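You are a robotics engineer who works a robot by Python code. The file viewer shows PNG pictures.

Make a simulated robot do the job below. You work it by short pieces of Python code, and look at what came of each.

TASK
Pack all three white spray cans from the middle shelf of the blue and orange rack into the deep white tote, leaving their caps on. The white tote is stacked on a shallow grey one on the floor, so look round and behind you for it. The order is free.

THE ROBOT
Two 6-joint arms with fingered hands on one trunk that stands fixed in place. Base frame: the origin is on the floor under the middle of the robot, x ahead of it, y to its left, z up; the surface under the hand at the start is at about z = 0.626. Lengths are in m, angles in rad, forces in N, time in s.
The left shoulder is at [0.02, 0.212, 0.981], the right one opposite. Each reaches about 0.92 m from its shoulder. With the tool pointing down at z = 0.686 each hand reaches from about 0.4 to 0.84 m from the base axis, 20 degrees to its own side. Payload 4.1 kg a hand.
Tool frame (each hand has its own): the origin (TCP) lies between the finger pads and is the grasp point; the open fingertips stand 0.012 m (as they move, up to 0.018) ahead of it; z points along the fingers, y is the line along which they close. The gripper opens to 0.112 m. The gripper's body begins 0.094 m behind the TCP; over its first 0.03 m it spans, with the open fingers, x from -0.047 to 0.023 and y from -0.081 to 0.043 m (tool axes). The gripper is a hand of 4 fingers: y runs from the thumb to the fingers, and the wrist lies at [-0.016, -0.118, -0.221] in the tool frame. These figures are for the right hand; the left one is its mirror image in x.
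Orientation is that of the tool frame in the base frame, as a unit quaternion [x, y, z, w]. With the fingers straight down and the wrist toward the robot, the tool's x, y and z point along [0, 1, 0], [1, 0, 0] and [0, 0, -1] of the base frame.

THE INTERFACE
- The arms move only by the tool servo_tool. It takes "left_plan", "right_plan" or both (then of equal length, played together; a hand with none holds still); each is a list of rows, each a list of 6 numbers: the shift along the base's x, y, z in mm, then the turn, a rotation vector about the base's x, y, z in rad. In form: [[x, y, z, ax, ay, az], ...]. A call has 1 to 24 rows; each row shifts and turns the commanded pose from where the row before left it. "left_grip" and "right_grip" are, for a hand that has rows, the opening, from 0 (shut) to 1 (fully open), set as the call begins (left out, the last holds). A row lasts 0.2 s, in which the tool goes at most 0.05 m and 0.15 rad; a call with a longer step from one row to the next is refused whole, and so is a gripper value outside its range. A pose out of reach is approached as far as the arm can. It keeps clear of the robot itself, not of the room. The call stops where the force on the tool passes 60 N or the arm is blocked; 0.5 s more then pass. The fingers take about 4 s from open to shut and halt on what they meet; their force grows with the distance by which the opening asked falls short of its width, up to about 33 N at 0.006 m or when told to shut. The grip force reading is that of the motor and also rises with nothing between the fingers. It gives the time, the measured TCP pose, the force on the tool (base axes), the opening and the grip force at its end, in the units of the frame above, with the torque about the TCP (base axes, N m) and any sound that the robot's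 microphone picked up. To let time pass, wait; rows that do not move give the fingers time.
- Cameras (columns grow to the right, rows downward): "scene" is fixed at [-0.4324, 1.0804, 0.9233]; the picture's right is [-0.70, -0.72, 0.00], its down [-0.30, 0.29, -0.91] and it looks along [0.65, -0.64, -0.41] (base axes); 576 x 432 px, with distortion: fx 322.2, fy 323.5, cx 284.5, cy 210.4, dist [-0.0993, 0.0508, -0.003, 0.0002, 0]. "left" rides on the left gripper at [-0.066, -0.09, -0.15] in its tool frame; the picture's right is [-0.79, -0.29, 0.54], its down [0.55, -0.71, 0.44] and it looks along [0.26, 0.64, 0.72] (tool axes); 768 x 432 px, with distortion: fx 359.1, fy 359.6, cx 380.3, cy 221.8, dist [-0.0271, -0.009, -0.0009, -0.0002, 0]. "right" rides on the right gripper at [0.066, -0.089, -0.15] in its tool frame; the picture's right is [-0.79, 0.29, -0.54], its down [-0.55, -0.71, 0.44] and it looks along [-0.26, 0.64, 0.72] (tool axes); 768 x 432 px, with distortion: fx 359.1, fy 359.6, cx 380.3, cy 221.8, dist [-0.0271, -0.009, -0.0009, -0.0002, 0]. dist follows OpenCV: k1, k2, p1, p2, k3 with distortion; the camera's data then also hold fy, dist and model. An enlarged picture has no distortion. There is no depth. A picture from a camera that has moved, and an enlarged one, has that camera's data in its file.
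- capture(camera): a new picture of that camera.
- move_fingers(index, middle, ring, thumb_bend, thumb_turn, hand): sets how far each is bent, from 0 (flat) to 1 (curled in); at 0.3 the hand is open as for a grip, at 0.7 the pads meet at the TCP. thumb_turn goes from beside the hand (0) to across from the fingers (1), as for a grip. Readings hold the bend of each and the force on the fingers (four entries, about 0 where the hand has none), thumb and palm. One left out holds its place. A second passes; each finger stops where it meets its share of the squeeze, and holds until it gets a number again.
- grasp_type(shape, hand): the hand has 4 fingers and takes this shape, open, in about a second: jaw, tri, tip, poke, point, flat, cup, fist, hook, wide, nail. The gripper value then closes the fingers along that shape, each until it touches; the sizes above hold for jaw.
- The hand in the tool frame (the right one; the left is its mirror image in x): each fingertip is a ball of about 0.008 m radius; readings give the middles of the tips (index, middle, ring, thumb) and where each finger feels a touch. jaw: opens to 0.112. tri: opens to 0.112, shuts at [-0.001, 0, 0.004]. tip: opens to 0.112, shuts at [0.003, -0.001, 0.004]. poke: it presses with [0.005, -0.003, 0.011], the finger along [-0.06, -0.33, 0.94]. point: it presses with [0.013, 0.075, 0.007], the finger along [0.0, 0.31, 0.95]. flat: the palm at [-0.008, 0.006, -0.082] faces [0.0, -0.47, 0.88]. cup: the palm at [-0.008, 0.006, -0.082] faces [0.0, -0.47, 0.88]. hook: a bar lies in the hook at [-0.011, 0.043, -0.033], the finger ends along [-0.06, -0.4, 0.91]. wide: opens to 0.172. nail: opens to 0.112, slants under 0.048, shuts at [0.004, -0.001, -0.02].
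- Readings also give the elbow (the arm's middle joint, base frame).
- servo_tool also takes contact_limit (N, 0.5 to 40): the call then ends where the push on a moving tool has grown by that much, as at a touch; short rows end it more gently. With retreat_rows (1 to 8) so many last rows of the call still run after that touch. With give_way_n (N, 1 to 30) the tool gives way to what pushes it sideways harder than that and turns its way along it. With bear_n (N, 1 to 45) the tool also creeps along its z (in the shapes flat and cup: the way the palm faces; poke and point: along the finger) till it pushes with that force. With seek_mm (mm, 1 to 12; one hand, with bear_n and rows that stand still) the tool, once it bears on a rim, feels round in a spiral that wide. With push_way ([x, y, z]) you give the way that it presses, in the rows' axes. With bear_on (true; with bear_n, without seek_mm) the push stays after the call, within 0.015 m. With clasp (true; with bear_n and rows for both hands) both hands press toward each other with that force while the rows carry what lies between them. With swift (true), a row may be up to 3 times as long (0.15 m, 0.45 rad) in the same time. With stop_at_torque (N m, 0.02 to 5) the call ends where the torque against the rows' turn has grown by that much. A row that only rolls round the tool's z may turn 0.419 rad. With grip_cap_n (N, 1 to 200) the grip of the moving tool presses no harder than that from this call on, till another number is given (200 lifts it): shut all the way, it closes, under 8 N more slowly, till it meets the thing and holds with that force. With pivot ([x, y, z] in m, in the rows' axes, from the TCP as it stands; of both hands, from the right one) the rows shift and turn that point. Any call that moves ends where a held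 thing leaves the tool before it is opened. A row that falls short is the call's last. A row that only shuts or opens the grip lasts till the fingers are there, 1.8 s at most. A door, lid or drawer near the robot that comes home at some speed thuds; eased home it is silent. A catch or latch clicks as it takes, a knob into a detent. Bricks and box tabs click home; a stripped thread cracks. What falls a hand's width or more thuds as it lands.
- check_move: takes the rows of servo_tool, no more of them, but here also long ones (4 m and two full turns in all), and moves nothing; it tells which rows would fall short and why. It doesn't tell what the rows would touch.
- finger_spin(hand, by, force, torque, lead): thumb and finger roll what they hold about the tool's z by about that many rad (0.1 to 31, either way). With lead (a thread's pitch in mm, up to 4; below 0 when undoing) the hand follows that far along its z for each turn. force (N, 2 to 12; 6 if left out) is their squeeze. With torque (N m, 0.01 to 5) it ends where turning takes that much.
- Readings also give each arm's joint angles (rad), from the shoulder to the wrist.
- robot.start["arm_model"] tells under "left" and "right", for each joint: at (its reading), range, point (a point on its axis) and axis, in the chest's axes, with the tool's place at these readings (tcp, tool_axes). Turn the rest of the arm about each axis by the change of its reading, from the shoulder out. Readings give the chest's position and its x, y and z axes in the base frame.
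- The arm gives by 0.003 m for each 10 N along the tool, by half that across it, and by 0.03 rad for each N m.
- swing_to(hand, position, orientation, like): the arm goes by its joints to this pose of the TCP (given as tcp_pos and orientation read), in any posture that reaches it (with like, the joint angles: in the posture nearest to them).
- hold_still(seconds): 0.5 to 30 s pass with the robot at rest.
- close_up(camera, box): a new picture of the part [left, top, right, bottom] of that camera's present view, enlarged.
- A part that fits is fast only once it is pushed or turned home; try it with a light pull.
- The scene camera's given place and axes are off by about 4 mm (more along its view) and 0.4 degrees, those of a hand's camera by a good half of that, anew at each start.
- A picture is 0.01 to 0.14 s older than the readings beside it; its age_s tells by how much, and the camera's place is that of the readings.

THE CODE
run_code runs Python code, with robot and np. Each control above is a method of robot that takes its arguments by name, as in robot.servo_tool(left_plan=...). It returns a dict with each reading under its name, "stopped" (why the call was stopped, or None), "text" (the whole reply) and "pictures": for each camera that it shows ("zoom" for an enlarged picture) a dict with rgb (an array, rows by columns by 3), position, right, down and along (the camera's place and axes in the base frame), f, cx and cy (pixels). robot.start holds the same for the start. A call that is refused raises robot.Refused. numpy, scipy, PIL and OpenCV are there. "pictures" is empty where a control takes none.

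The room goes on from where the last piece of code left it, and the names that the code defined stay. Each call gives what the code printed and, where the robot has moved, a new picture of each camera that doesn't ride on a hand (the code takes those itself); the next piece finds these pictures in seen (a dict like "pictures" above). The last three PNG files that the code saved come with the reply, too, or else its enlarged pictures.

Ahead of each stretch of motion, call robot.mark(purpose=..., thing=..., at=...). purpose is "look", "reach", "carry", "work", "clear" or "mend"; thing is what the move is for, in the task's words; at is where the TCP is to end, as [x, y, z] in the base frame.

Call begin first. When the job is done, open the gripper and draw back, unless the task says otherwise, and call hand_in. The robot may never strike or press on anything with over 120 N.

Request:
begin()

```text
The code runs in /workdir/runs/start0.
time: 0.0
left_tcp_pos: [0.5336, 0.3223, 0.8816]
left_orientation: [0.688, 0.726, -0.001, -0.001]
left_wrist_force: [-0.5, 0.6, -0.4]
left_wrist_torque: [-0.03, 0.03, 0.02]
left_opening: 0.1114
left_grip_force: 0.0
left_shape: jaw
left_bend: [0.3, 0.3, 0.3, 0.3, 0.97]
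left_finger forces: [0.1, 0.0, 0.0, 0.1, 0.1, 0.0]
left_fingertips: [[-0.0126, 0.063, 0.0039], [0.0112, 0.0641, 0.0038], [0.0341, 0.0641, -0.0003], [-0.0003, -0.0639, 0.0022]]
left_joint angles: [0.278, 0.365, 0.0, 2.154, -2.258, 0.168, 1.874]
left_elbow: [0.1823, 0.3678, 1.2774]
right_tcp_pos: [0.6292, -0.1811, 0.9348]
right_orientation: [0.687, 0.726, 0.0, -0.001]
right_wrist_force: [-0.3, -0.7, -0.5]
right_wrist_torque: [-0.01, -0.05, -0.01]
right_opening: 0.1117
right_grip_force: 0.0
right_shape: jaw
right_bend: [0.3, 0.3, 0.3, 0.3, 0.97]
right_finger forces: [0.0, 0.1, 0.0, 0.1, 0.0, 0.0]
right_fingertips: [[0.0118, 0.063, 0.0039], [-0.0106, 0.0638, 0.0032], [-0.034, 0.064, 0.0001], [0.0008, -0.0646, 0.002]]
right_joint angles: [-0.188, 0.569, 0.0, 1.787, -1.159, 0.393, 1.03]
right_elbow: [0.2479, -0.2728, 1.2727]
chest position: [-0.0001, 0.0005, 0.9807]
chest axes: [[1.0, 0.0, 0.0], [0.0, 1.0, 0.0], [0.0, 0.0, 1.0]]
at 0 s; pictures: scene
```

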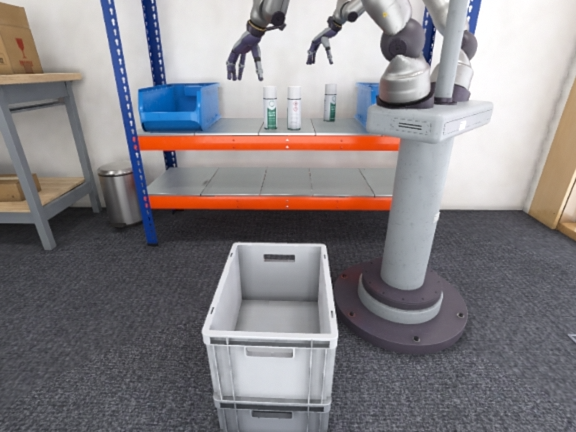

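```python
from PIL import Image
import cv2, json
print(robot.start.keys())
print(robot.start['arm_model'])
print({k:v for k,v in robot.start['pictures']['scene'].items() if k!='rgb'})
def save(p,n): Image.fromarray(p['rgb']).save(n)
L0=robot.capture(camera='left')['pictures']['left']
R0=robot.capture(camera='right')['pictures']['right']
Z0=robot.close_up(camera='scene',box=[240,60,360,150])['pictures']['zoom']
save(L0,'L0.png');save(R0,'R0.png');save(Z0,'Z0.png')
for p in (L0,R0,Z0): print({k:v for k,v in p.items() if k!='rgb'}, p['rgb'].shape)
```

```text
dict_keys(['stopped', 'text', 'time', 'left_tcp_pos', 'left_orientation', 'left_wrist_force', 'left_wrist_torque', 'left_opening', 'left_grip_force', 'left_shape', 'left_bend', 'left_finger forces', 'left_fingertips', 'left_joint angles', 'left_elbow', 'right_tcp_pos', 'right_orientation', 'right_wrist_force', 'right_wrist_torque', 'right_opening', 'right_grip_force', 'right_shape', 'right_bend', 'right_finger forces', 'right_fingertips', 'right_joint angles', 'right_elbow', 'chest position', 'chest axes', 'pictures', 'arm_model'])
{'left': {'at': [0.27681, 0.36547, 0.0, 2.15374, -2.25776, 0.16703, 1.87379], 'range': [[-2.25147, 2.25147], [-1.46608, 2.05949], [0.0, 0.0], [0.03491, 2.56563], [-2.86234, 2.86234], [-2.00713, 2.00713], [-3.00197, 3.00197]], 'point': [[0.02, 0.1566, -0.1514], [0.02, 0.2119, 0.0], [0.0584, 0.2579, 0.0942], [0.1806, 0.3695, 0.2987], [0.2594, 0.3728, 0.2424], [0.4151, 0.3321, 0.1221], [0.4571, 0.3343, 0.0662]], 'axis': [[0.0, 0.3429, 0.9394], [-0.2733, 0.9036, -0.3298], [0.0, 0.0, 0.0], [-0.2733, 0.9036, -0.3298], [-0.5608, 0.1289, 0.8179], [0.7776, -0.2572, 0.5737], [-0.6003, -0.0321, 0.7992]], 'slides': [False, False, False, False, False, False, False], 'tcp': [0.5338, 0.3219, -0.0994], 'tool_axes':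 [[-0.0534, 0.9986, 0.0], [0.9986, 0.0534, -0.0009], [-0.0009, -0.0001, -1.0]]}, 'right': {'at': [-0.1878, 0.56933, 0.0, 1.78669, -1.15872, 0.3934, 1.02905], 'range': [[-2.25147, 2.25147], [-1.46608, 2.05949], [0.0, 0.0], [0.03491, 2.56563], [-2.86234, 2.86234], [-2.00713, 2.00713], [-3.00197, 3.00197]], 'point': [[0.02, -0.1566, -0.1514], [0.02, -0.2119, 0.0], [0.0791, -0.2336, 0.0922], [0.2472, -0.2721, 0.2909], [0.3349, -0.2435, 0.2611], [0.512, -0.2035, 0.1752], [0.5541, -0.2012, 0.1192]], 'axis': [[0.0, 0.3429, -0.9394], [-0.1867, 0.9229, 0.3369], [0.0, 0.0, 0.0], [-0.1867, 0.9229, 0.3369], [0.6948, 0.3665, -0.6188], [-0.7112, 0.4782, -0.5153], [0.6007, 0.0326, -0.7988]], 'slides': [False, False, False, False, False, False, False], 'tcp': [0.6291, -0.1806, -0.0462], 'tool_axes': [[-0.0537, 0.9986, 0.0003], [0.9986, 0.0537, -0.0003], [-0.0003, 0.0003, -1.0]]}}
{'position': array([-0.4324,  1.0804,  0.9233]), 'right': array([-0.699 , -0.7151,  0.    ]), 'down': array([-0.2965,  0.2898, -0.91  ]), 'along': array([ 0.6508, -0.6361, -0.4146]), 'f': 322.2, 'cx': 284.5, 'cy': 210.4, 'fy': 323.5, 'dist': array([-0.0993,  0.0508, -0.003 ,  0.0002,  0.    ]), 'model': 'radial', 'age_s': 0.048}
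{'position': array([0.4479, 0.252 , 1.0323]), 'right': array([-0.2437, -0.8071, -0.5378]), 'down': array([-0.7392,  0.5136, -0.4357]), 'along': array([ 0.6279,  0.2913, -0.7218]), 'f': 359.1, 'cx': 380.3, 'cy': 221.8, 'fy': 359.6, 'dist': array([-0.0271, -0.009 , -0.0009, -0.0002,  0.    ]), 'model': 'radial', 'age_s': 0.025} (432, 768, 3)
{'position': array([ 0.537 , -0.1196,  1.0857]), 'right': array([ 0.3296, -0.7751,  0.539 ]), 'down': array([-0.6794, -0.5912, -0.4347]), 'along': array([ 0.6556, -0.2229, -0.7215]), 'f': 359.1, 'cx': 380.3, 'cy': 221.8, 'fy': 359.6, 'dist': array([-0.0271, -0.009 , -0.0009, -0.0002,  0.    ]), 'model': 'radial', 'age_s': 0.025} (432, 768, 3)
{'position': array([-0.4324,  1.0804,  0.9233]), 'right': array([-0.699 , -0.7151,  0.    ]), 'down': array([-0.2965,  0.2898, -0.91  ]), 'along': array([ 0.6508, -0.6361, -0.4146]), 'f': 1515.2, 'cx': 213.3, 'cy': 718.5, 'age_s': 0.048} (435, 576, 3)
at 0 s; pictures: L0.png, R0.png, Z0.png
```

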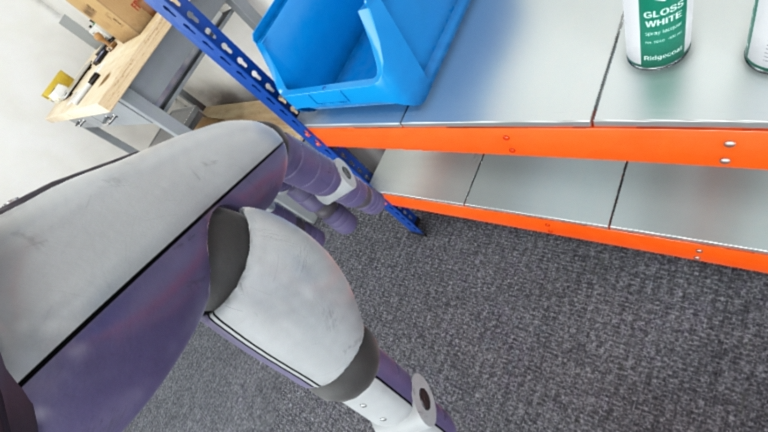

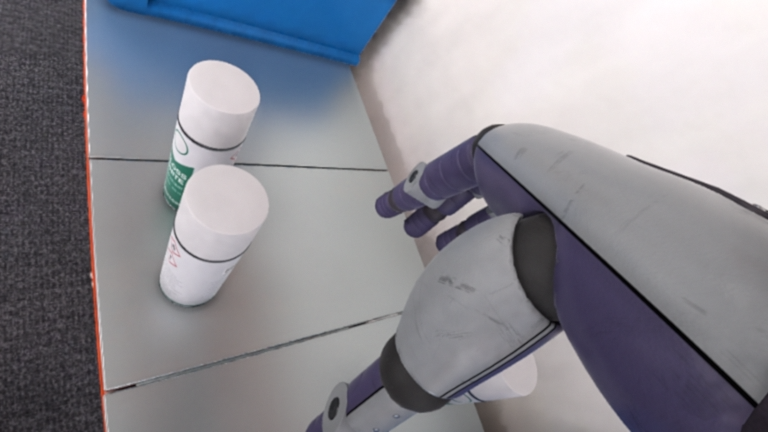

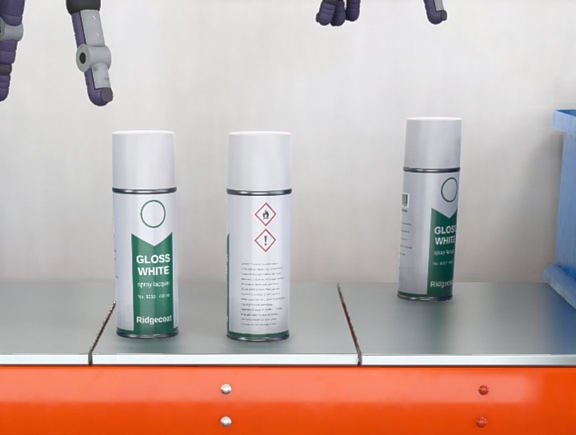

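```python
S0=robot.start['pictures']['scene']
def ray(p,u,v):
    fx=p['f'];fy=p.get('fy',fx)
    if 'dist' in p:
        K=np.array([[fx,0,p['cx']],[0,fy,p['cy']],[0,0,1]])
        x,y=cv2.undistortPoints(np.array([[[u,v]]],float),K,np.array(p['dist'],float))[0,0]
    else: x=(u-p['cx'])/fx;y=(v-p['cy'])/fy
    d=x*np.array(p['right'])+y*np.array(p['down'])+np.array(p['along'])
    return np.array(p['position']),d/np.linalg.norm(d)
def atz(p,u,v,z):
    o,d=ray(p,u,v);return o+d*(z-o[2])/d[2]
def proj(p,X):
    X=np.atleast_2d(X)-np.array(p['position'])
    c=np.stack([X@p['right'],X@p['down'],X@p['along']],1)
    fx=p['f'];fy=p.get('fy',fx)
    K=np.array([[fx,0,p['cx']],[0,fy,p['cy']],[0,0,1]])
    return cv2.projectPoints(c,np.zeros(3),np.zeros(3),K,np.array(p.get('dist',np.zeros(5)),float))[0][:,0]
def tri(rs):
    A=np.zeros((3,3));b=np.zeros(3)
    for o,d in rs:
        M=np.eye(3)-np.outer(d,d);A+=M;b+=M@o
    X=np.linalg.solve(A,b)
    return X,[np.linalg.norm(np.cross(X-o,d)) for o,d in rs]
np.set_printoptions(precision=4,suppress=True)
print('topA',tri([ray(Z0,143,132),ray(R0,224,86)]))
print('topB',tri([ray(Z0,260,133),ray(R0,227,199)]))
for u,v in [(147,333),(258,336),(425,296)]: print(atz(Z0,u,v,0.626))
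print('front edge',atz(Z0,0,356,.626),atz(Z0,570,356,.626))
print('rear edge',atz(Z0,200,283,.626),atz(Z0,500,283,.626))
Z1=robot.close_up(camera='scene',box=[170,225,370,432])['pictures']['zoom'];save(Z1,'Z1.png')
Z2=robot.close_up(camera='scene',box=[80,0,300,165])['pictures']['zoom'];save(Z2,'Z2.png')
Z3=robot.close_up(camera='scene',box=[300,0,520,165])['pictures']['zoom'];save(Z3,'Z3.png')
```

```text
topA (array([ 0.785 , -0.0095,  0.829 ]), [np.float64(0.0010810797032021837), np.float64(0.0010810797032022933)])
topB (array([ 0.6901, -0.0798,  0.8291]), [np.float64(0.0015677820640269142), np.float64(0.0015677820640268721)])
[ 0.7966 -0.0215  0.626 ]
[ 0.7013 -0.0941  0.626 ]
[ 0.7427 -0.4293  0.626 ]
front edge [0.806  0.1672 0.626 ] [ 0.4089 -0.239   0.626 ]
rear edge [ 1.0093 -0.3049  0.626 ] [ 0.7404 -0.5799  0.626 ]
at 0 s; pictures: Z1.png, Z2.png, Z3.png
```

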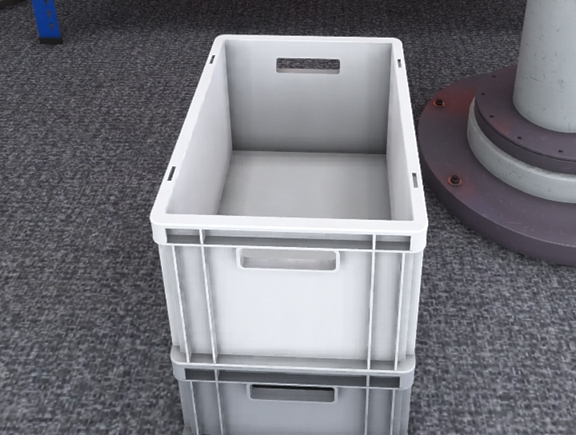

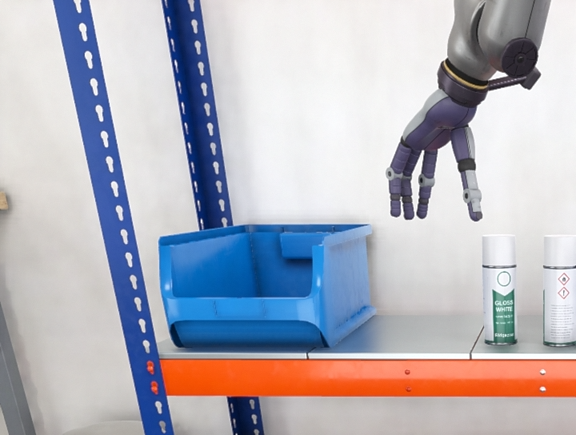

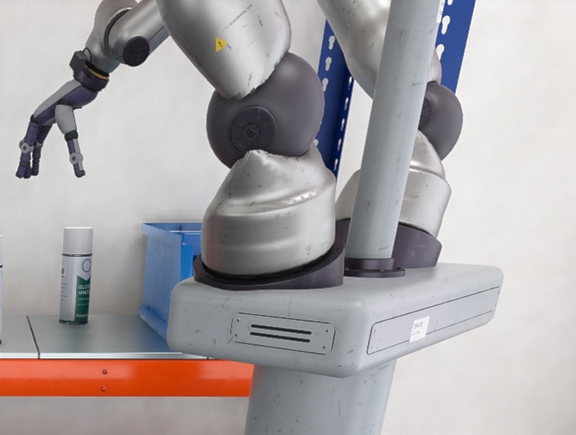

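```python
for z in (0.35,0.40,0.45):
    P=[atz(Z1,*uv,z) for uv in [(216,35),(401,38),(428,230),(148,221)]]
    print(z,[p[:2] for p in P],[round(np.linalg.norm(P[i]-P[(i+1)%4]),3) for i in range(4)])
Z4=robot.close_up(camera='scene',box=[220,232,340,322])['pictures']['zoom'];save(Z4,'Z4.png')
Z5=robot.close_up(camera='scene',box=[195,320,345,432])['pictures']['zoom'];save(Z5,'Z5.png')
Z6=robot.close_up(camera='scene',box=[300,70,396,142])['pictures']['zoom'];save(Z6,'Z6.png')
```

```text
0.35 [array([0.3987, 0.521 ]), array([0.1642, 0.2959]), array([-0.1296,  0.61  ]), array([0.1054, 0.8313])] [np.float64(0.325), np.float64(0.43), np.float64(0.323), np.float64(0.427)]
0.4 [array([0.3262, 0.5697]), array([0.1122, 0.3643]), array([-0.156,  0.651]), array([0.0585, 0.8531])] [np.float64(0.297), np.float64(0.393), np.float64(0.295), np.float64(0.39)]
0.45 [array([0.2537, 0.6185]), array([0.0601, 0.4327]), array([-0.1824,  0.6921]), array([0.0116, 0.8748])] [np.float64(0.268), np.float64(0.355), np.float64(0.267), np.float64(0.353)]
at 0 s; pictures: Z4.png, Z5.png, Z6.png
```

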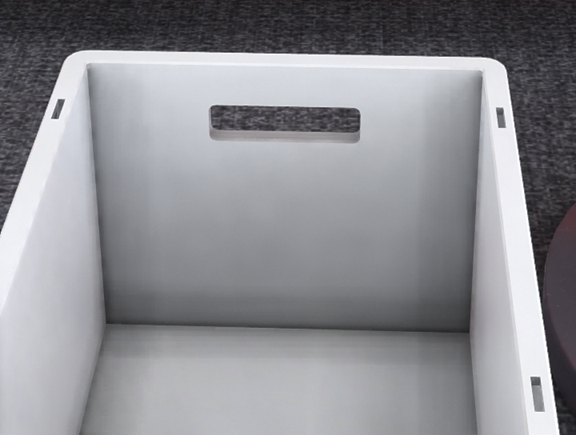

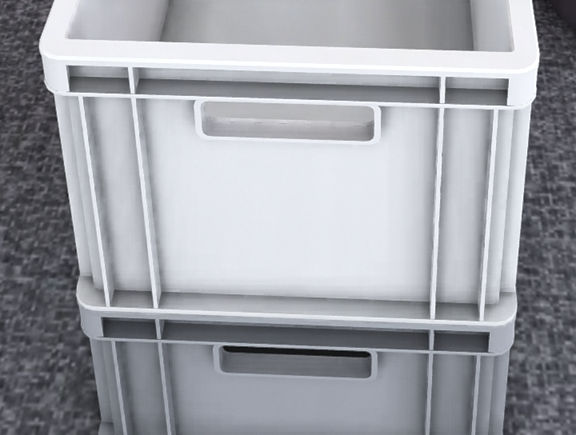

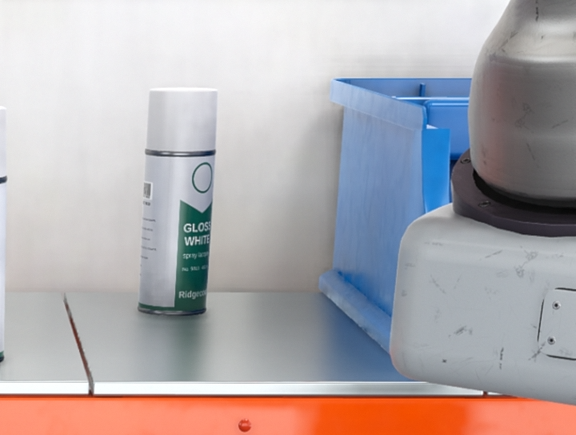

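```python
for zr in (0.38,0.39,0.40):
    inn=[atz(Z4,86,62,zr),atz(Z4,484,68,zr),atz(Z5,514,52,zr),atz(Z5,66,39,zr)]
    print(zr,inn,[round(np.linalg.norm(inn[i]-inn[(i+1)%4]),3) for i in range(4)], np.mean(inn,0))
    for c,uv in zip(inn[:2],[(106,323),(470,333)]):
        print('  floor',tri([ray(Z4,*uv),(c,np.array([0,0,1.]))]))
    o=[atz(Z4,280,53,zr),atz(Z5,290,68,zr),atz(Z4,40,135,zr),atz(Z4,516,140,zr)]
    print('  outer',np.linalg.norm(o[0]-o[1]),np.linalg.norm(o[2]-o[3]))
    print('  grey rim',tri([ray(Z5,290,318),(o[1],np.array([0,0,1.]))]))
print('C top',tri([ray(Z6,183,89),ray(R0,510,368)]))
from scipy.spatial.transform import Rotation as Rot
from scipy.optimize import least_squares
AM=robot.start['arm_model']; CH=np.array(robot.start['chest position'])
def fk(side,q,full=False):
    m=AM[side];R=np.eye(3);t=np.zeros(3);pts=[]
    for i in range(7):
        p=np.array(m['point'][i]);a=np.array(m['axis'][i])
        pts.append(R@p+t+CH)
        if np.linalg.norm(a)<.5: continue
        Ri=Rot.from_rotvec(a/np.linalg.norm(a)*(q[i]-m['at'][i])).as_matrix()
        t=t+R@(p-Ri@p);R=R@Ri
    P=R@np.array(m['tcp'])+t+CH; Rt=R@np.array(m['tool_axes']).T
    return (P,Rt,np.array(pts)) if full else (P,Rt)
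for s in ('left','right'):
    P,Rt,pts=fk(s,robot.start[s+'_joint angles'],True);print(P,pts,(pts-P)@Rt)
ZR=robot.close_up(camera='right',box=[400,310,580,432])['pictures']['zoom'];save(ZR,'ZR.png')
ZR2=robot.close_up(camera='right',box=[60,40,400,330])['pictures']['zoom'];save(ZR2,'ZR2.png')
ZL=robot.close_up(camera='left',box=[580,0,768,140])['pictures']['zoom'];save(ZL,'ZL.png')
```

```text
0.38 [array([0.3338, 0.5499, 0.38  ]), array([0.1345, 0.3575, 0.38  ]), array([-0.1268,  0.6356,  0.38  ]), array([0.0735, 0.8255, 0.38  ])] [np.float64(0.277), np.float64(0.382), np.float64(0.276), np.float64(0.379)] [0.1038 0.5921 0.38  ]
  floor (array([0.3335, 0.5494, 0.1505]), [np.float64(0.0006011608894189566), np.float64(0.0006011608894187573)])
  floor (array([0.1343, 0.3574, 0.1481]), [np.float64(0.00021270481334752906), np.float64(0.000212704813347507)])
  outer 0.4143539374128446 0.30544682362473885
  grey rim (array([-0.0391,  0.7434,  0.1507]), [np.float64(0.0021705380513127614), np.float64(0.00217053805131294)])
0.39 [array([0.3197, 0.5596, 0.39  ]), array([0.124 , 0.3708, 0.39  ]), array([-0.1324,  0.6438,  0.39  ]), array([0.0642, 0.8302, 0.39  ])] [np.float64(0.272), np.float64(0.375), np.float64(0.271), np.float64(0.372)] [0.0939 0.6011 0.39  ]
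  floor (array([0.3194, 0.5592, 0.1648]), [np.float64(0.0005900958997370064), np.float64(0.0005900958997368329)])
  floor (array([0.1239, 0.3707, 0.1623]), [np.float64(0.00020878976064465007), np.float64(0.00020878976064464465)])
  outer 0.4067273234350635 0.2998247580325294
  grey rim (array([-0.0463,  0.7496,  0.1649]), [np.float64(0.0021305870472392617), np.float64(0.002130587047239501)])
0.4 [array([0.3056, 0.5694, 0.4   ]), array([0.1136, 0.3841, 0.4   ]), array([-0.138,  0.652,  0.4  ]), array([0.0549, 0.8349, 0.4   ])] [np.float64(0.267), np.float64(0.367), np.float64(0.266), np.float64(0.365)] [0.084  0.6101 0.4   ]
  floor (array([0.3053, 0.5689, 0.179 ]), [np.float64(0.0005790309100550765), np.float64(0.0005790309100548769)])
  floor (array([0.1134, 0.384 , 0.1766]), [np.float64(0.00020487470794177716), np.float64(0.00020487470794169202)])
  outer 0.39910070945728254 0.29420269244031994
  grey rim (array([-0.0536,  0.7558,  0.1791]), [np.float64(0.0020906360431658623), np.float64(0.0020906360431659295)])
C top (array([ 0.7168, -0.3923,  0.8301]), [np.float64(0.000888751055713065), np.float64(0.0008887510557134048)])
[0.5335 0.3232 0.8813] [[0.0199 0.1571 0.8293]
 [0.0199 0.2124 0.9807]
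 [0.0582 0.2584 1.0749]
 [0.1803 0.3702 1.2794]
 [0.2591 0.3736 1.2231]
 [0.4148 0.333  1.1028]
 [0.4568 0.3354 1.0469]] [[-0.1376 -0.522   0.0523]
 [-0.0823 -0.519  -0.0991]
 [-0.0383 -0.4783 -0.1933]
 [ 0.0667 -0.3504 -0.3978]
 [ 0.0657 -0.2715 -0.3416]
 [ 0.0165 -0.1182 -0.2214]
 [ 0.0165 -0.0761 -0.1655]]
[ 0.629  -0.1799  0.9347] [[ 0.0199 -0.1561  0.8293]
 [ 0.0199 -0.2114  0.9807]
 [ 0.079  -0.2331  1.0729]
 [ 0.247  -0.2716  1.2717]
 [ 0.3347 -0.243   1.2419]
 [ 0.5118 -0.2029  1.156 ]
 [ 0.5539 -0.2006  1.1   ]] [[ 0.0563 -0.607   0.1054]
 [ 0.0012 -0.6099 -0.0461]
 [-0.0236 -0.5521 -0.1383]
 [-0.0708 -0.3863 -0.3371]
 [-0.0469 -0.2972 -0.3073]
 [-0.0165 -0.1182 -0.2214]
 [-0.0165 -0.0761 -0.1654]]
at 0 s; pictures: ZR.png, ZR2.png, ZL.png
```

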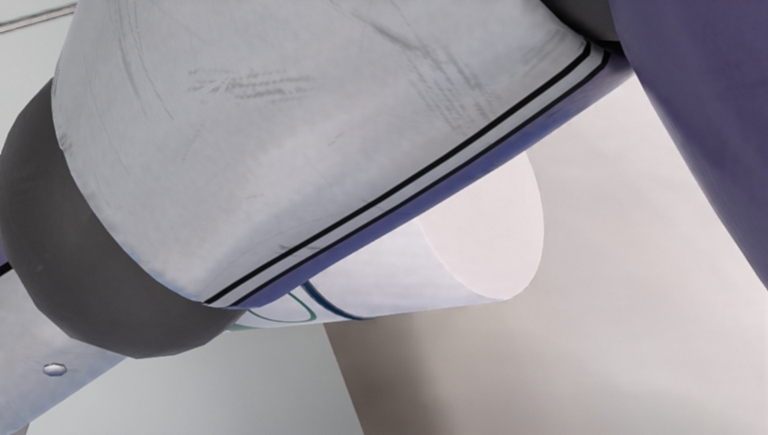

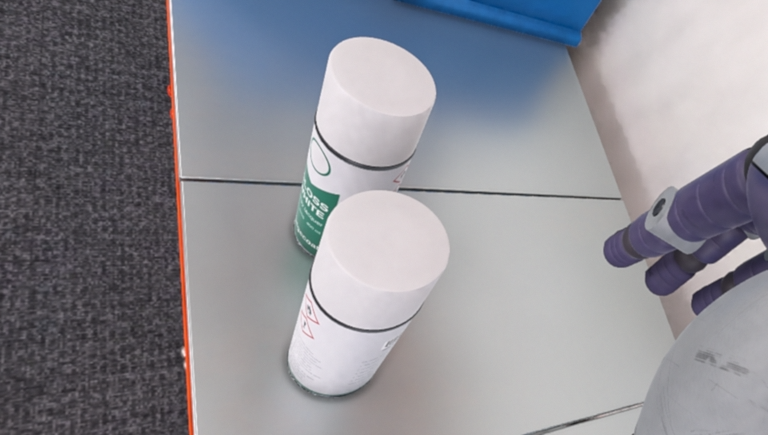

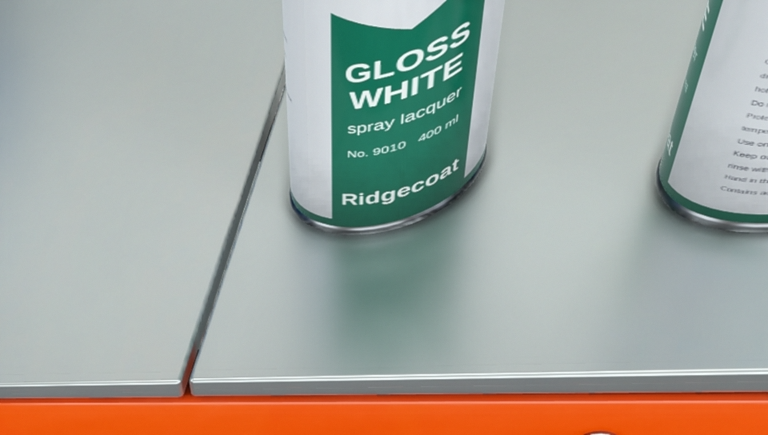

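```python
ZH=robot.close_up(camera='scene',box=[200,0,320,90])['pictures']['zoom']
ZH2=robot.close_up(camera='scene',box=[290,0,400,82])['pictures']['zoom']
def draw(p,pts,name,scale=2,col=(255,0,0)):
    im=cv2.resize(p['rgb'],None,fx=scale,fy=scale,interpolation=cv2.INTER_CUBIC)
    for u,v in proj(p,pts):
        if abs(u)<5000 and abs(v)<5000: cv2.circle(im,(int((u+.5)*scale),int((v+.5)*scale)),2,col,-1)
    Image.fromarray(im).save(name)
for s,Z,n in (('left',ZH,'ZH.png'),('right',ZH2,'ZH2.png')):
    P,Rt,pts=fk(s,robot.start[s+'_joint angles'],True)
    sg=-1 if s=='left' else 1
    ex=np.array(robot.start[s+'_fingertips']+[[0,0,0],[sg*.066,-.09,-.15],[-sg*.008,.006,-.082]]) if isinstance(robot.start[s+'_fingertips'],list) else np.vstack([robot.start[s+'_fingertips'],[[0,0,0],[sg*.066,-.09,-.15],[-sg*.008,.006,-.082]]])
    draw(Z,np.vstack([pts,P+ex@Rt.T]),n)
    print(Z['f'],(pts[5]-Z['position'])@Z['along'])
ZB=robot.close_up(camera='scene',box=[300,0,576,360])['pictures']['zoom'];save(ZB,'ZB.png')
```

```text
1470.9 0.9523428367423104
1600.5 1.334330348814363
at 0 s; pictures: ZH.png, ZH2.png, ZB.png
```

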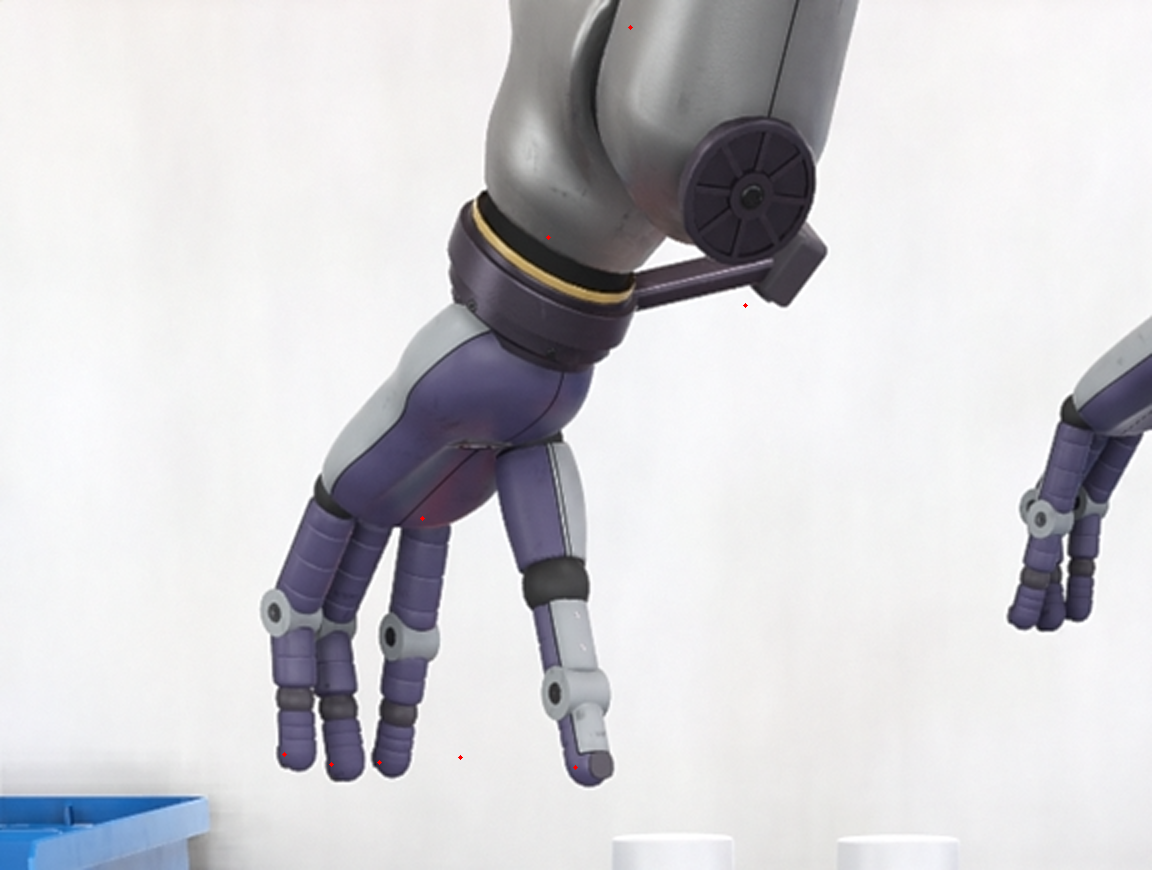

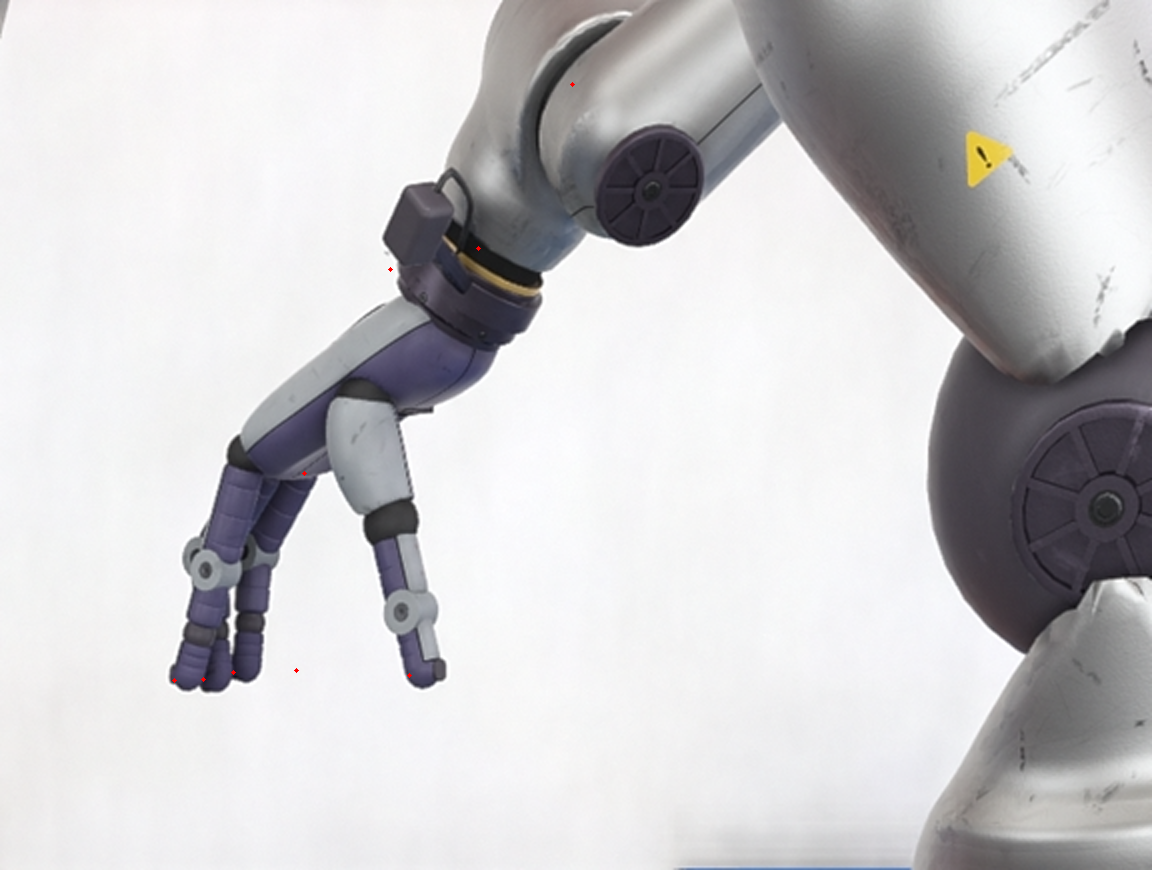

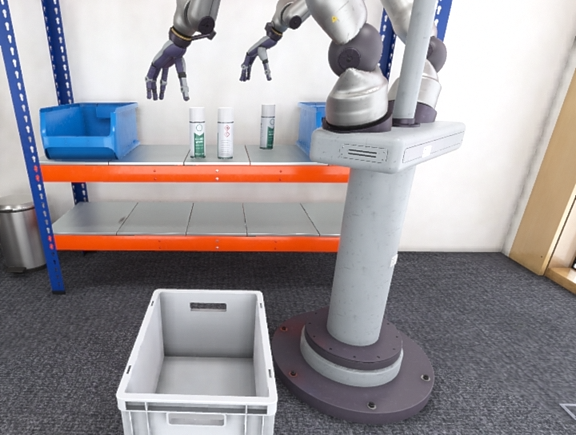

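```python
def fitcirc(p,uvs,z,r=None):
    P=np.array([atz(p,u,v,z)[:2] for u,v in uvs])
    if r is None:
        s=least_squares(lambda x:np.linalg.norm(P-x[:2],axis=1)-x[2],[*P.mean(0),.03])
    else:
        d=P.mean(0)-np.array(p['position'])[:2]
        s=least_squares(lambda x:np.linalg.norm(P-x[:2],axis=1)-r,P.mean(0)+.01*d/np.linalg.norm(d))
    return s.x,np.abs(s.fun).max()
print('A base L',fitcirc(ZL,[(293,209),(315,228),(350,234),(400,228),(450,207),(484,172)],.627,.033))
print('B base L',fitcirc(ZL,[(658,187),(675,210),(710,224),(760,228)],.627,.033))
print('B base R',fitcirc(ZR2,[(289,370),(303,388),(328,397),(352,393),(370,380)],.627,.033))
for z in (.826,.83):
    print('A top R',fitcirc(ZR2,[(330,58),(362,37),(405,50),(435,88),(400,116),(350,97)],z))
    print('B top R',fitcirc(ZR2,[(330,225),(380,190),(430,210),(449,250),(400,292),(345,268)],z))
    print('C top R',fitcirc(ZR,[(421,220),(440,262),(470,291),(505,299),(533,272),(543,220),(528,156)],z))
def cyl(c,z0=.626,h=.203,r=.033,hs=(0,.146,.203)):
    a=np.linspace(0,2*np.pi,24,endpoint=False)
    return np.vstack([np.stack([c[0]+r*np.cos(a),c[1]+r*np.sin(a),0*a+z0+k],1) for k in hs])
A=np.array([.787,-.008]);B=np.array([.691,-.079]);C=np.array([.718,-.391])
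pts=np.vstack([cyl(c) for c in (A,B,C)])
draw(Z0,pts,'o1.png');draw(ZR2,pts,'o2.png');draw(ZL,pts,'o3.png',1)
print('blue bin right',atz(Z6,320,290,.626),atz(Z6,388,352,.626))
print('blue bin left',atz(Z2,328,348,.626),atz(Z2,375,315,.626),atz(Z2,172,347,.626))
print('posts',atz(Z2,158,358,.626),atz(ZB,58,293,0))
```

```text
A base L (array([ 0.7924, -0.0099]), np.float64(0.0007298649281975711))
B base L (array([ 0.6996, -0.0815]), np.float64(0.00023484385989007428))
B base R (array([ 0.6945, -0.08  ]), np.float64(0.0002553245320732825))
A top R (array([ 0.7898, -0.0084,  0.0312]), np.float64(0.0002573405412168994))
B top R (array([ 0.6956, -0.0797,  0.0309]), np.float64(0.0006241900297125104))
C top R (array([ 0.7312, -0.4066,  0.031 ]), np.float64(0.0010913207043937827))
A top R (array([ 0.7859, -0.0101,  0.0307]), np.float64(0.0002533768827244383))
B top R (array([ 0.6931, -0.0803,  0.0304]), np.float64(0.0006145760126149737))
C top R (array([ 0.7282, -0.4022,  0.0305]), np.float64(0.0010745117628658436))
blue bin right [ 0.7135 -0.6393  0.626 ] [ 0.4663 -0.3814  0.626 ]
blue bin left [0.9859 0.2594 0.626 ] [ 1.2767 -0.0457  0.626 ] [1.2082 0.4721 0.626 ]
posts [1.1188 0.5339 0.626 ] [1.2023 0.5321 0.    ]
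at 0 s; pictures: o1.png, o2.png, o3.png
```

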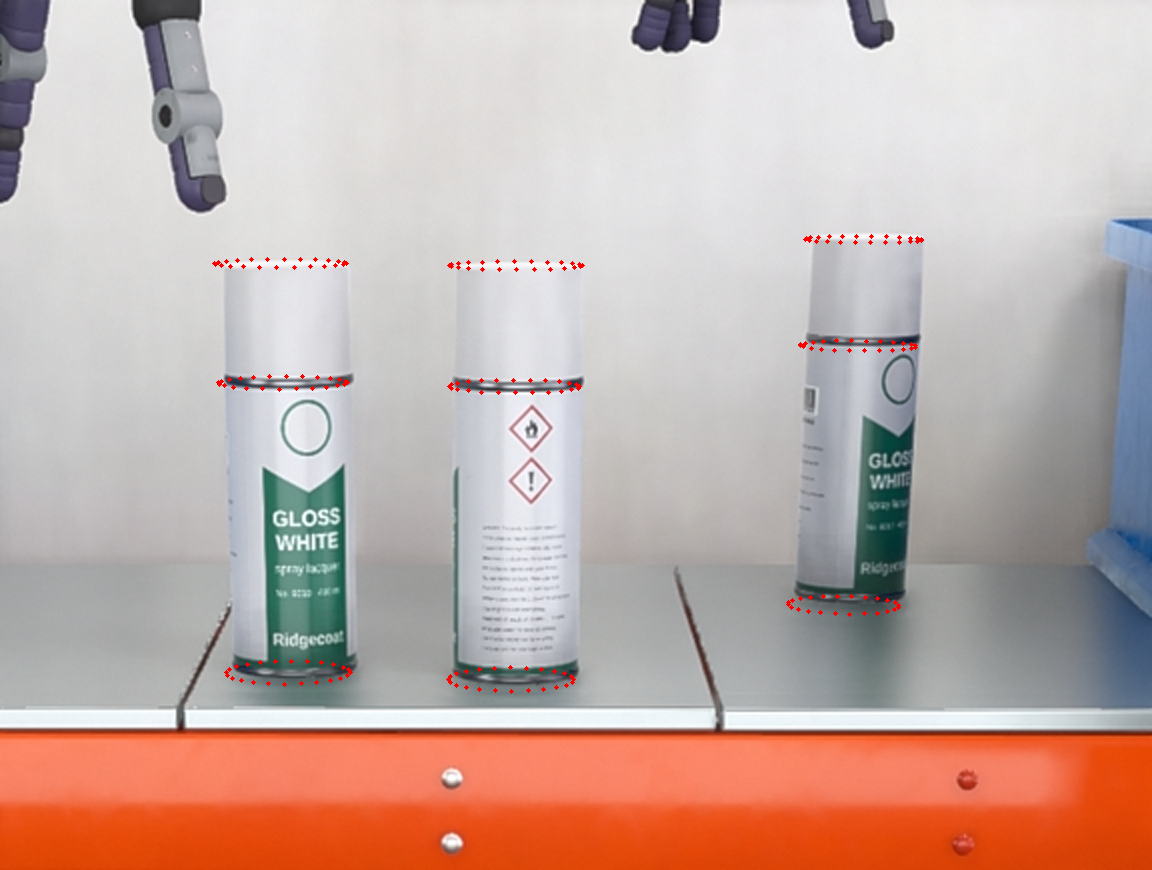

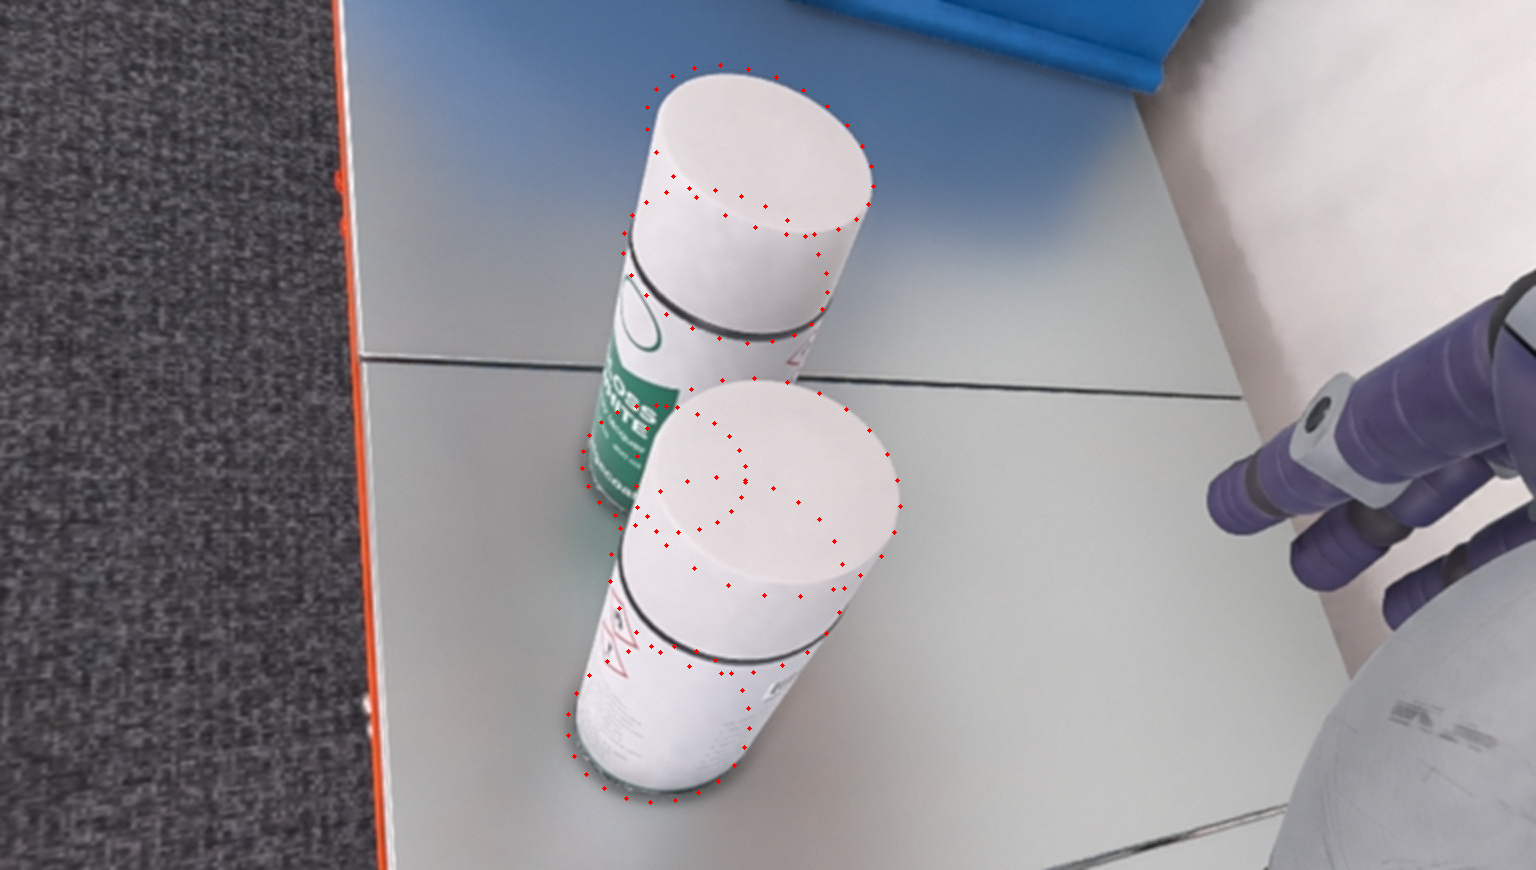

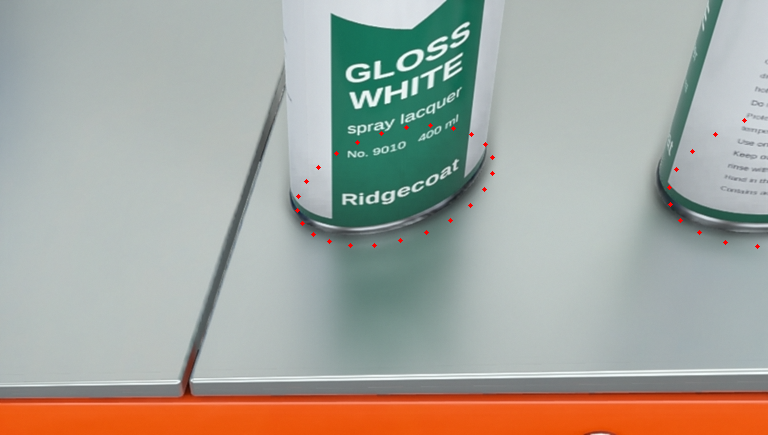

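```python
A=np.array([.790,-.009]);B=np.array([.696,-.080]);C=np.array([.730,-.405])
def ori(side,yaw,tilt):
    y,t=np.radians([yaw,tilt]);h=np.array([np.cos(y),np.sin(y),0]);Z=np.array([0,0,1.])
    z=np.cos(t)*h-np.sin(t)*Z; x=np.cos(t)*Z+np.sin(t)*h
    if side=='left': x=-x
    return np.stack([x,np.cross(z,x),z],1)
IDX=[0,1,3,4,5,6]
def rodr(a,t):
    K=np.array([[0,-a[2],a[1]],[a[2],0,-a[0]],[-a[1],a[0],0]]);return np.eye(3)+np.sin(t)*K+(1-np.cos(t))*K@K
MD={s:dict(p=np.array(AM[s]['point']),a=np.array([np.array(a)/max(np.linalg.norm(a),1e-9) for a in AM[s]['axis']]),at=np.array(AM[s]['at']),tcp=np.array(AM[s]['tcp']),T=Rot.from_matrix(np.array(AM[s]['tool_axes']).T).as_matrix(),rng=np.array(AM[s]['range'])) for s in AM if s in('left','right')}
def fk2(side,q):
    m=MD[side];R=np.eye(3);t=np.zeros(3);pts=[];ax=[]
    for i in range(7):
        p=m['p'][i];pts.append(R@p+t+CH);ax.append(R@m['a'][i])
        if i==2: continue
        Ri=rodr(m['a'][i],q[i]-m['at'][i]);t=t+R@(p-Ri@p);R=R@Ri
    return R@m['tcp']+t+CH,R@m['T'],np.array(pts),np.array(ax)
def ik(side,P,R,q0,it=60):
    q=np.array(q0,float);rg=MD[side]['rng']
    for k in range(it):
        p,r,pts,ax=fk2(side,q)
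        e=np.r_[P-p,.3*Rot.from_matrix(R@r.T).as_rotvec()]
        if np.linalg.norm(e)<2e-4: return q,True
        J=np.vstack([np.cross(ax,p-pts).T,.3*ax.T])
        d=J.T@np.linalg.solve(J@J.T+1e-5*np.eye(6),e)
        d*=min(1,.4/np.abs(d).max());q=np.clip(q+d,rg[:,0],rg[:,1])
    return q,False
def allik(side,P,R,n=40):
    rng=np.random.default_rng(0);rg=MD[side]['rng'];out=[]
    for k in range(n):
        q,ok=ik(side,P,R,rng.uniform(rg[:,0],rg[:,1]))
        if ok and not any(np.abs(q-o).max()<.05 for o in out): out.append(q)
    return out
TC=np.array([.091,.607]);TU=np.array([.688,-.726]);TV=np.array([.726,.688])
for tilt in (35,45):
  for nm,c,yaws in (('A',A,(-60,-45,-30)),('B',B,(-60,-45,-30))):
    for yaw in yaws:
        print(nm,tilt,yaw,[q.round(2).tolist() for q in allik('left',np.r_[c,.735],ori('left',yaw,tilt),20)])
for yaw in range(-90,271,30):
    R=ori('left',yaw,45);w=R@np.array([.0165,-.118,-.221]);c=TC-.4*w[:2]
    print('T',yaw,c,[q.round(2).tolist() for q in allik('left',np.r_[c,.28],R,30)])
```

```text
A 35 -60 [[-0.21, 1.38, 0.0, 1.03, 0.3, -0.3, 0.54], [-0.01, 1.38, 0.0, 1.03, 2.84, 0.3, -2.13]]
A 35 -45 [[-0.1, 1.38, 0.0, 1.25, -2.77, 0.63, -2.56], [-0.27, 1.41, 0.0, 0.95, 0.92, -0.46, 0.1]]
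A 35 -30 [[-0.22, 1.44, 0.0, 1.25, -2.36, 0.84, -2.68], [-0.33, 1.48, 0.0, 0.81, 1.27, -0.69, -0.08]]
B 35 -60 [[-0.38, 1.3, 0.0, 1.43, 0.4, -0.63, 0.59]]
B 35 -45 [[-0.26, 1.32, 0.0, 1.61, -2.69, 0.93, -2.46], [-0.46, 1.35, 0.0, 1.32, 0.84, -0.75, 0.39]]
B 35 -30 [[-0.4, 1.39, 0.0, 1.56, -2.3, 1.06, -2.49], [-0.53, 1.42, 0.0, 1.14, 1.2, -0.9, 0.22]]
A 45 -60 [[-0.12, 1.37, 0.0, 0.8, 1.9, -0.12, -1.22]]
A 45 -45 [[-0.16, 1.36, 0.0, 1.24, -2.42, 0.56, -2.93], [-0.25, 1.4, 0.0, 0.8, 1.53, -0.43, -0.63]]
A 45 -30 [[-0.32, 1.48, 0.0, 0.66, 1.64, -0.7, -0.57]]
B 45 -60 [[-0.2, 1.26, 0.0, 1.55, -2.83, 0.6, -2.67], [-0.39, 1.27, 0.0, 1.28, 0.85, -0.44, 0.06]]
B 45 -45 [[-0.32, 1.29, 0.0, 1.59, -2.44, 0.81, -2.72], [-0.46, 1.32, 0.0, 1.2, 1.2, -0.64, -0.08]]
B 45 -30 [[-0.44, 1.36, 0.0, 1.51, -2.07, 0.95, -2.76], [-0.51, 1.4, 0.0, 1.03, 1.47, -0.85, -0.16]]
T -90 [0.1382 0.5398] []
T -60 [0.1655 0.5724] []
T -30 [0.1728 0.6143] []
T 0 [0.1582 0.6542] [[1.53, 1.94, 0.0, 0.89, -0.7, -0.99, 0.99], [1.68, 2.0, 0.0, 0.42, 2.01, 0.79, -1.67]]
T 30 [0.1256 0.6815] [[1.39, 1.94, 0.0, 0.91, -0.02, -1.02, 0.95], [1.66, 1.95, 0.0, 0.81, 2.8, 0.95, -2.06]]
T 60 [0.0837 0.6888] [[1.52, 1.93, 0.0, 0.99, -2.82, 1.11, -2.08], [1.28, 1.96, 0.0, 0.73, 0.67, -0.93, 0.85]]
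T 90 [0.0438 0.6742] [[1.34, 1.94, 0.0, 0.96, -2.14, 1.09, -2.06], [1.25, 2.02, 0.0, 0.39, 1.39, -0.95, 0.53]]
T 120 [0.0165 0.6416] []
T 150 [0.0092 0.5997] []
T 180 [0.0238 0.5598] []
T 210 [0.0564 0.5325] []
T 240 [0.0983 0.5252] []
T 270 [0.1382 0.5398] []
at 0 s; pictures: none, as the robot has not moved
```

```python
HS=[]
for x in (-.012,.011,.034): HS+=[(x,.054,.008,.009),(x,.060,-.015,.010),(x,.063,-.04,.013),(x,.052,-.062,.012),(x,.04,-.085,.013)]
HS+=[(0,-.054,.006,.01),(0,-.057,-.025,.013),(0,-.052,-.06,.014),(0,-.045,-.1,.02),(-.003,.02,-.097,.02),(.028,.02,-.097,.02),(.012,-.02,-.118,.033),(.0165,-.06,-.145,.04),(.0165,-.09,-.185,.045),(.0165,-.118,-.221,.052),(-.072,-.098,-.162,.027)]
HS=np.array(HS)
def spheres(side,q):
    P,R,pts,ax=fk2(side,q);h=HS.copy()
    if side=='right': h[:,0]*=-1
    c=P+h[:,:3]@R.T;r=h[:,3]
    E=pts[5]+(-1 if side=='left' else 1)*.055*ax[5]
    f=np.array([E+(pts[4]-E)*t for t in np.linspace(0,1,6)]+[pts[3]]+[pts[1]+(pts[3]-pts[1])*t for t in (.5,.75)])
    return np.vstack([c,f]),np.r_[r,[.046]*6,.075,.07,.07]
def sdbox(p,lo,hi):
    c=(np.array(lo)+hi)/2;h=(np.array(hi)-lo)/2;d=np.abs(p-c)-h
    return np.linalg.norm(np.maximum(d,0),axis=1)+np.minimum(d.max(1),0)
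ZRIM=.395;ZF=.17
def totef(p): return np.c_[(p[:,:2]-TC)@TU,(p[:,:2]-TC)@TV,p[:,2]]
def sdtote(p):
    t=totef(p)
    return np.min([sdbox(t,[.185,-.15,0],[.2,.15,ZRIM]),sdbox(t,[-.2,-.15,0],[-.185,.15,ZRIM]),sdbox(t,[-.2,.135,0],[.2,.15,ZRIM]),sdbox(t,[-.2,-.15,0],[.2,-.135,ZRIM])],0)
def sdcan(p,c,z0):
    d=np.c_[np.linalg.norm(p[:,:2]-c,axis=1)-.033,np.abs(p[:,2]-z0-.101)-.101]
    return np.linalg.norm(np.maximum(d,0),axis=1)+np.minimum(d.max(1),0)
import time;t0=time.time()
cands=[]
for yaw in range(-30,131,10):
    R=ori('left',yaw,45);q0=np.array([1.39,1.9,0,.9,(yaw-30)/45,-1,.9])
    for u in np.arange(-.125,.126,.025):
        for v in np.arange(-.075,.076,.025):
            c=TC+u*TU+v*TV
            q,ok=ik('left',np.r_[c,ZF+.12],R,q0,25)
            if not ok: continue
            q2,ok2=ik('left',np.r_[c,ZF+.105],R,q,25)
            s,r=spheres('left',q);cl=min((sdtote(s)-r).min(),.185-abs(u)-.033,.135-abs(v)-.033)
            if cl>.008 and ok2: cands.append((cl,yaw,u,v,c,q,s,r))
print(len(cands),time.time()-t0)
for u in np.arange(-.125,.126,.025):
    row=[]
    for v in np.arange(-.075,.076,.025):
        k=[x for x in cands if abs(x[2]-u)<1e-6 and abs(x[3]-v)<1e-6]
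        b=max(k,key=lambda x:x[0]) if k else None
        row.append('%3d@%4d'%(b[0]*1000,b[1]) if b else '   --   ')
    print('%6.3f'%u,*row)
```

```text
27 3.544557571411133
-0.125    --       --       --       --       --       --       --   
-0.100    --       --     10@  90  28@  90  24@  80  21@  70  17@  60
-0.075    --       --     15@ 100  24@  80  24@  80  36@  70  26@  60
-0.050    --       --       --       --     15@  70  17@  60  26@  60
-0.025    --       --       --       --       --       --     17@  50
-0.000    --       --       --       --       --       --       --   
 0.025    --       --       --       --       --       --       --   
 0.050    --       --       --       --       --       --       --   
 0.075    --       --       --       --       --       --       --   
 0.100    --       --       --       --       --       --       --   
 0.125    --       --       --       --       --       --       --
at 0 s; pictures: none, as the robot has not moved
```

```python
def search(tilt,gh,yaws,minc=-1,show=True,us=np.arange(-.125,.126,.025),vs=np.arange(-.075,.076,.025)):
    cands=[]
    for yaw in yaws:
        R=ori('left',yaw,tilt)
        q5=(yaw-30)/50
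        for br,q0 in enumerate([[1.39,1.8,0,1.,q5,-1,.9],[1.5,1.8,0,1.,q5-np.pi if q5>0 else q5+np.pi,1,-2.1]]):
          for u in us:
            for v in vs:
                c=TC+u*TU+v*TV
                q2,ok=ik('left',np.r_[c,ZF+gh-.008],R,q0,25)
                if not ok: continue
                q,ok=ik('left',np.r_[c,ZF+gh],R,q2,25)
                s,r=spheres('left',q);cl=min((sdtote(s)-r).min(),.185-abs(u)-.033,.135-abs(v)-.033)
                if cl>minc and ok: cands.append((cl,yaw,u,v,c,q,s,r))
    if show:
      print('tilt',tilt,'gh',gh)
      for u in us:
        row=[]
        for v in vs:
            k=[x for x in cands if abs(x[2]-u)<1e-6 and abs(x[3]-v)<1e-6]
            b=max(k,key=lambda x:x[0]) if k else None
            row.append('%3d@%4d%s'%(b[0]*1000,b[1],'-' if b[5][5]<0 else '+') if b else '   --    ')
        print('%6.3f'%u,*row)
    return cands
t0=time.time()
c45=search(45,.122,range(-40,141,10))
c52=search(52,.122,range(-40,141,10))
print(time.time()-t0)
```

```text
tilt 45 gh 0.122
-0.125 -18@ 110+  -6@ 110+  16@ 110+   9@ 100+   3@  90+   3@  90+   0@  80+
-0.100 -18@ 110+  -1@ 120+  18@ 110+  33@ 100+  28@  90-  28@  90+  21@  70-
-0.075 -18@ 110+  -1@ 120+  15@ 100+  25@  80-  25@  80-  37@  70-  26@  60-
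-0.050 -18@ 110+  -1@ 120+   5@  80-   5@  80-  16@  70-  19@  60-  26@  60-
-0.025 -18@ 110+  -6@ 120+  -7@  80+   0@  70+   0@  60-   8@  60-  18@  50-
-0.000 -18@ 120+ -14@ 120+ -12@  80+ -10@  70+  -3@  60+   0@  50-   4@  50-
 0.025 -20@  30+ -23@ -10+ -22@  70- -16@  60+ -10@  60+  -4@  50-   1@  40-
 0.050 -20@  30+ -23@ -10- -27@  80+ -26@  60- -10@ -30-  -9@  40-  -2@  40-
 0.075 -20@  30+ -23@ -10- -28@ -40- -11@ -40-  -9@ -40-  -3@ -30-  -3@ -20+
 0.100 -21@  20- -23@ -10- -23@  80- -11@ -40+  -4@ -40-  -3@ -30+  -3@ -20+
 0.125 -20@ 120+ -21@ 110+ -21@ 110+ -11@ -40+  -4@ -40+   1@ -40-  -3@ -20+
tilt 52 gh 0.122
-0.125 -18@ 120+  -1@ 120+  16@ 110+   9@ 100-   9@ 100+   3@  90+  -1@  80+
-0.100 -18@ 120-  -1@ 120+  18@ 110+  41@ 110+  34@ 100+  28@  90+  21@  70-
-0.075 -18@ 120-  -1@ 120+  23@ 120+  41@ 100-  46@  70-  46@  70-  26@  40-
-0.050 -18@ 120-   5@ 130+  19@ 120+  27@  80+  35@  70-  45@  60-  26@  40-
-0.025 -13@ 140+   5@ 130+  15@ 120+  19@  70-  26@  60-  29@  60-  26@  40-
-0.000 -13@ 140+   5@ 130+   7@ 120+  10@  70-  15@  60-  22@  50-  26@  40-
 0.025 -13@ 140+  -2@ 130+  -5@  70-   4@  60-   9@  50-  15@  40-  21@  40-
 0.050 -13@ 140+ -12@ 130+ -10@  60+   0@ -40+  14@ -40-  15@ -30+  19@  30-
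 0.075 -24@  30- -24@   0- -11@ -40+   0@ -40+  14@ -40+  15@ -30+  16@  30-
 0.100 -24@  90+ -24@   0- -11@ -40-   0@ -40+  14@ -40+  15@ -30+  14@  20-
 0.125 -24@ 120+ -24@   0- -11@ -40-   0@ -40-  14@ -40+  15@ -30-   3@   0-
14.48326587677002
at 0 s; pictures: none, as the robot has not moved
```

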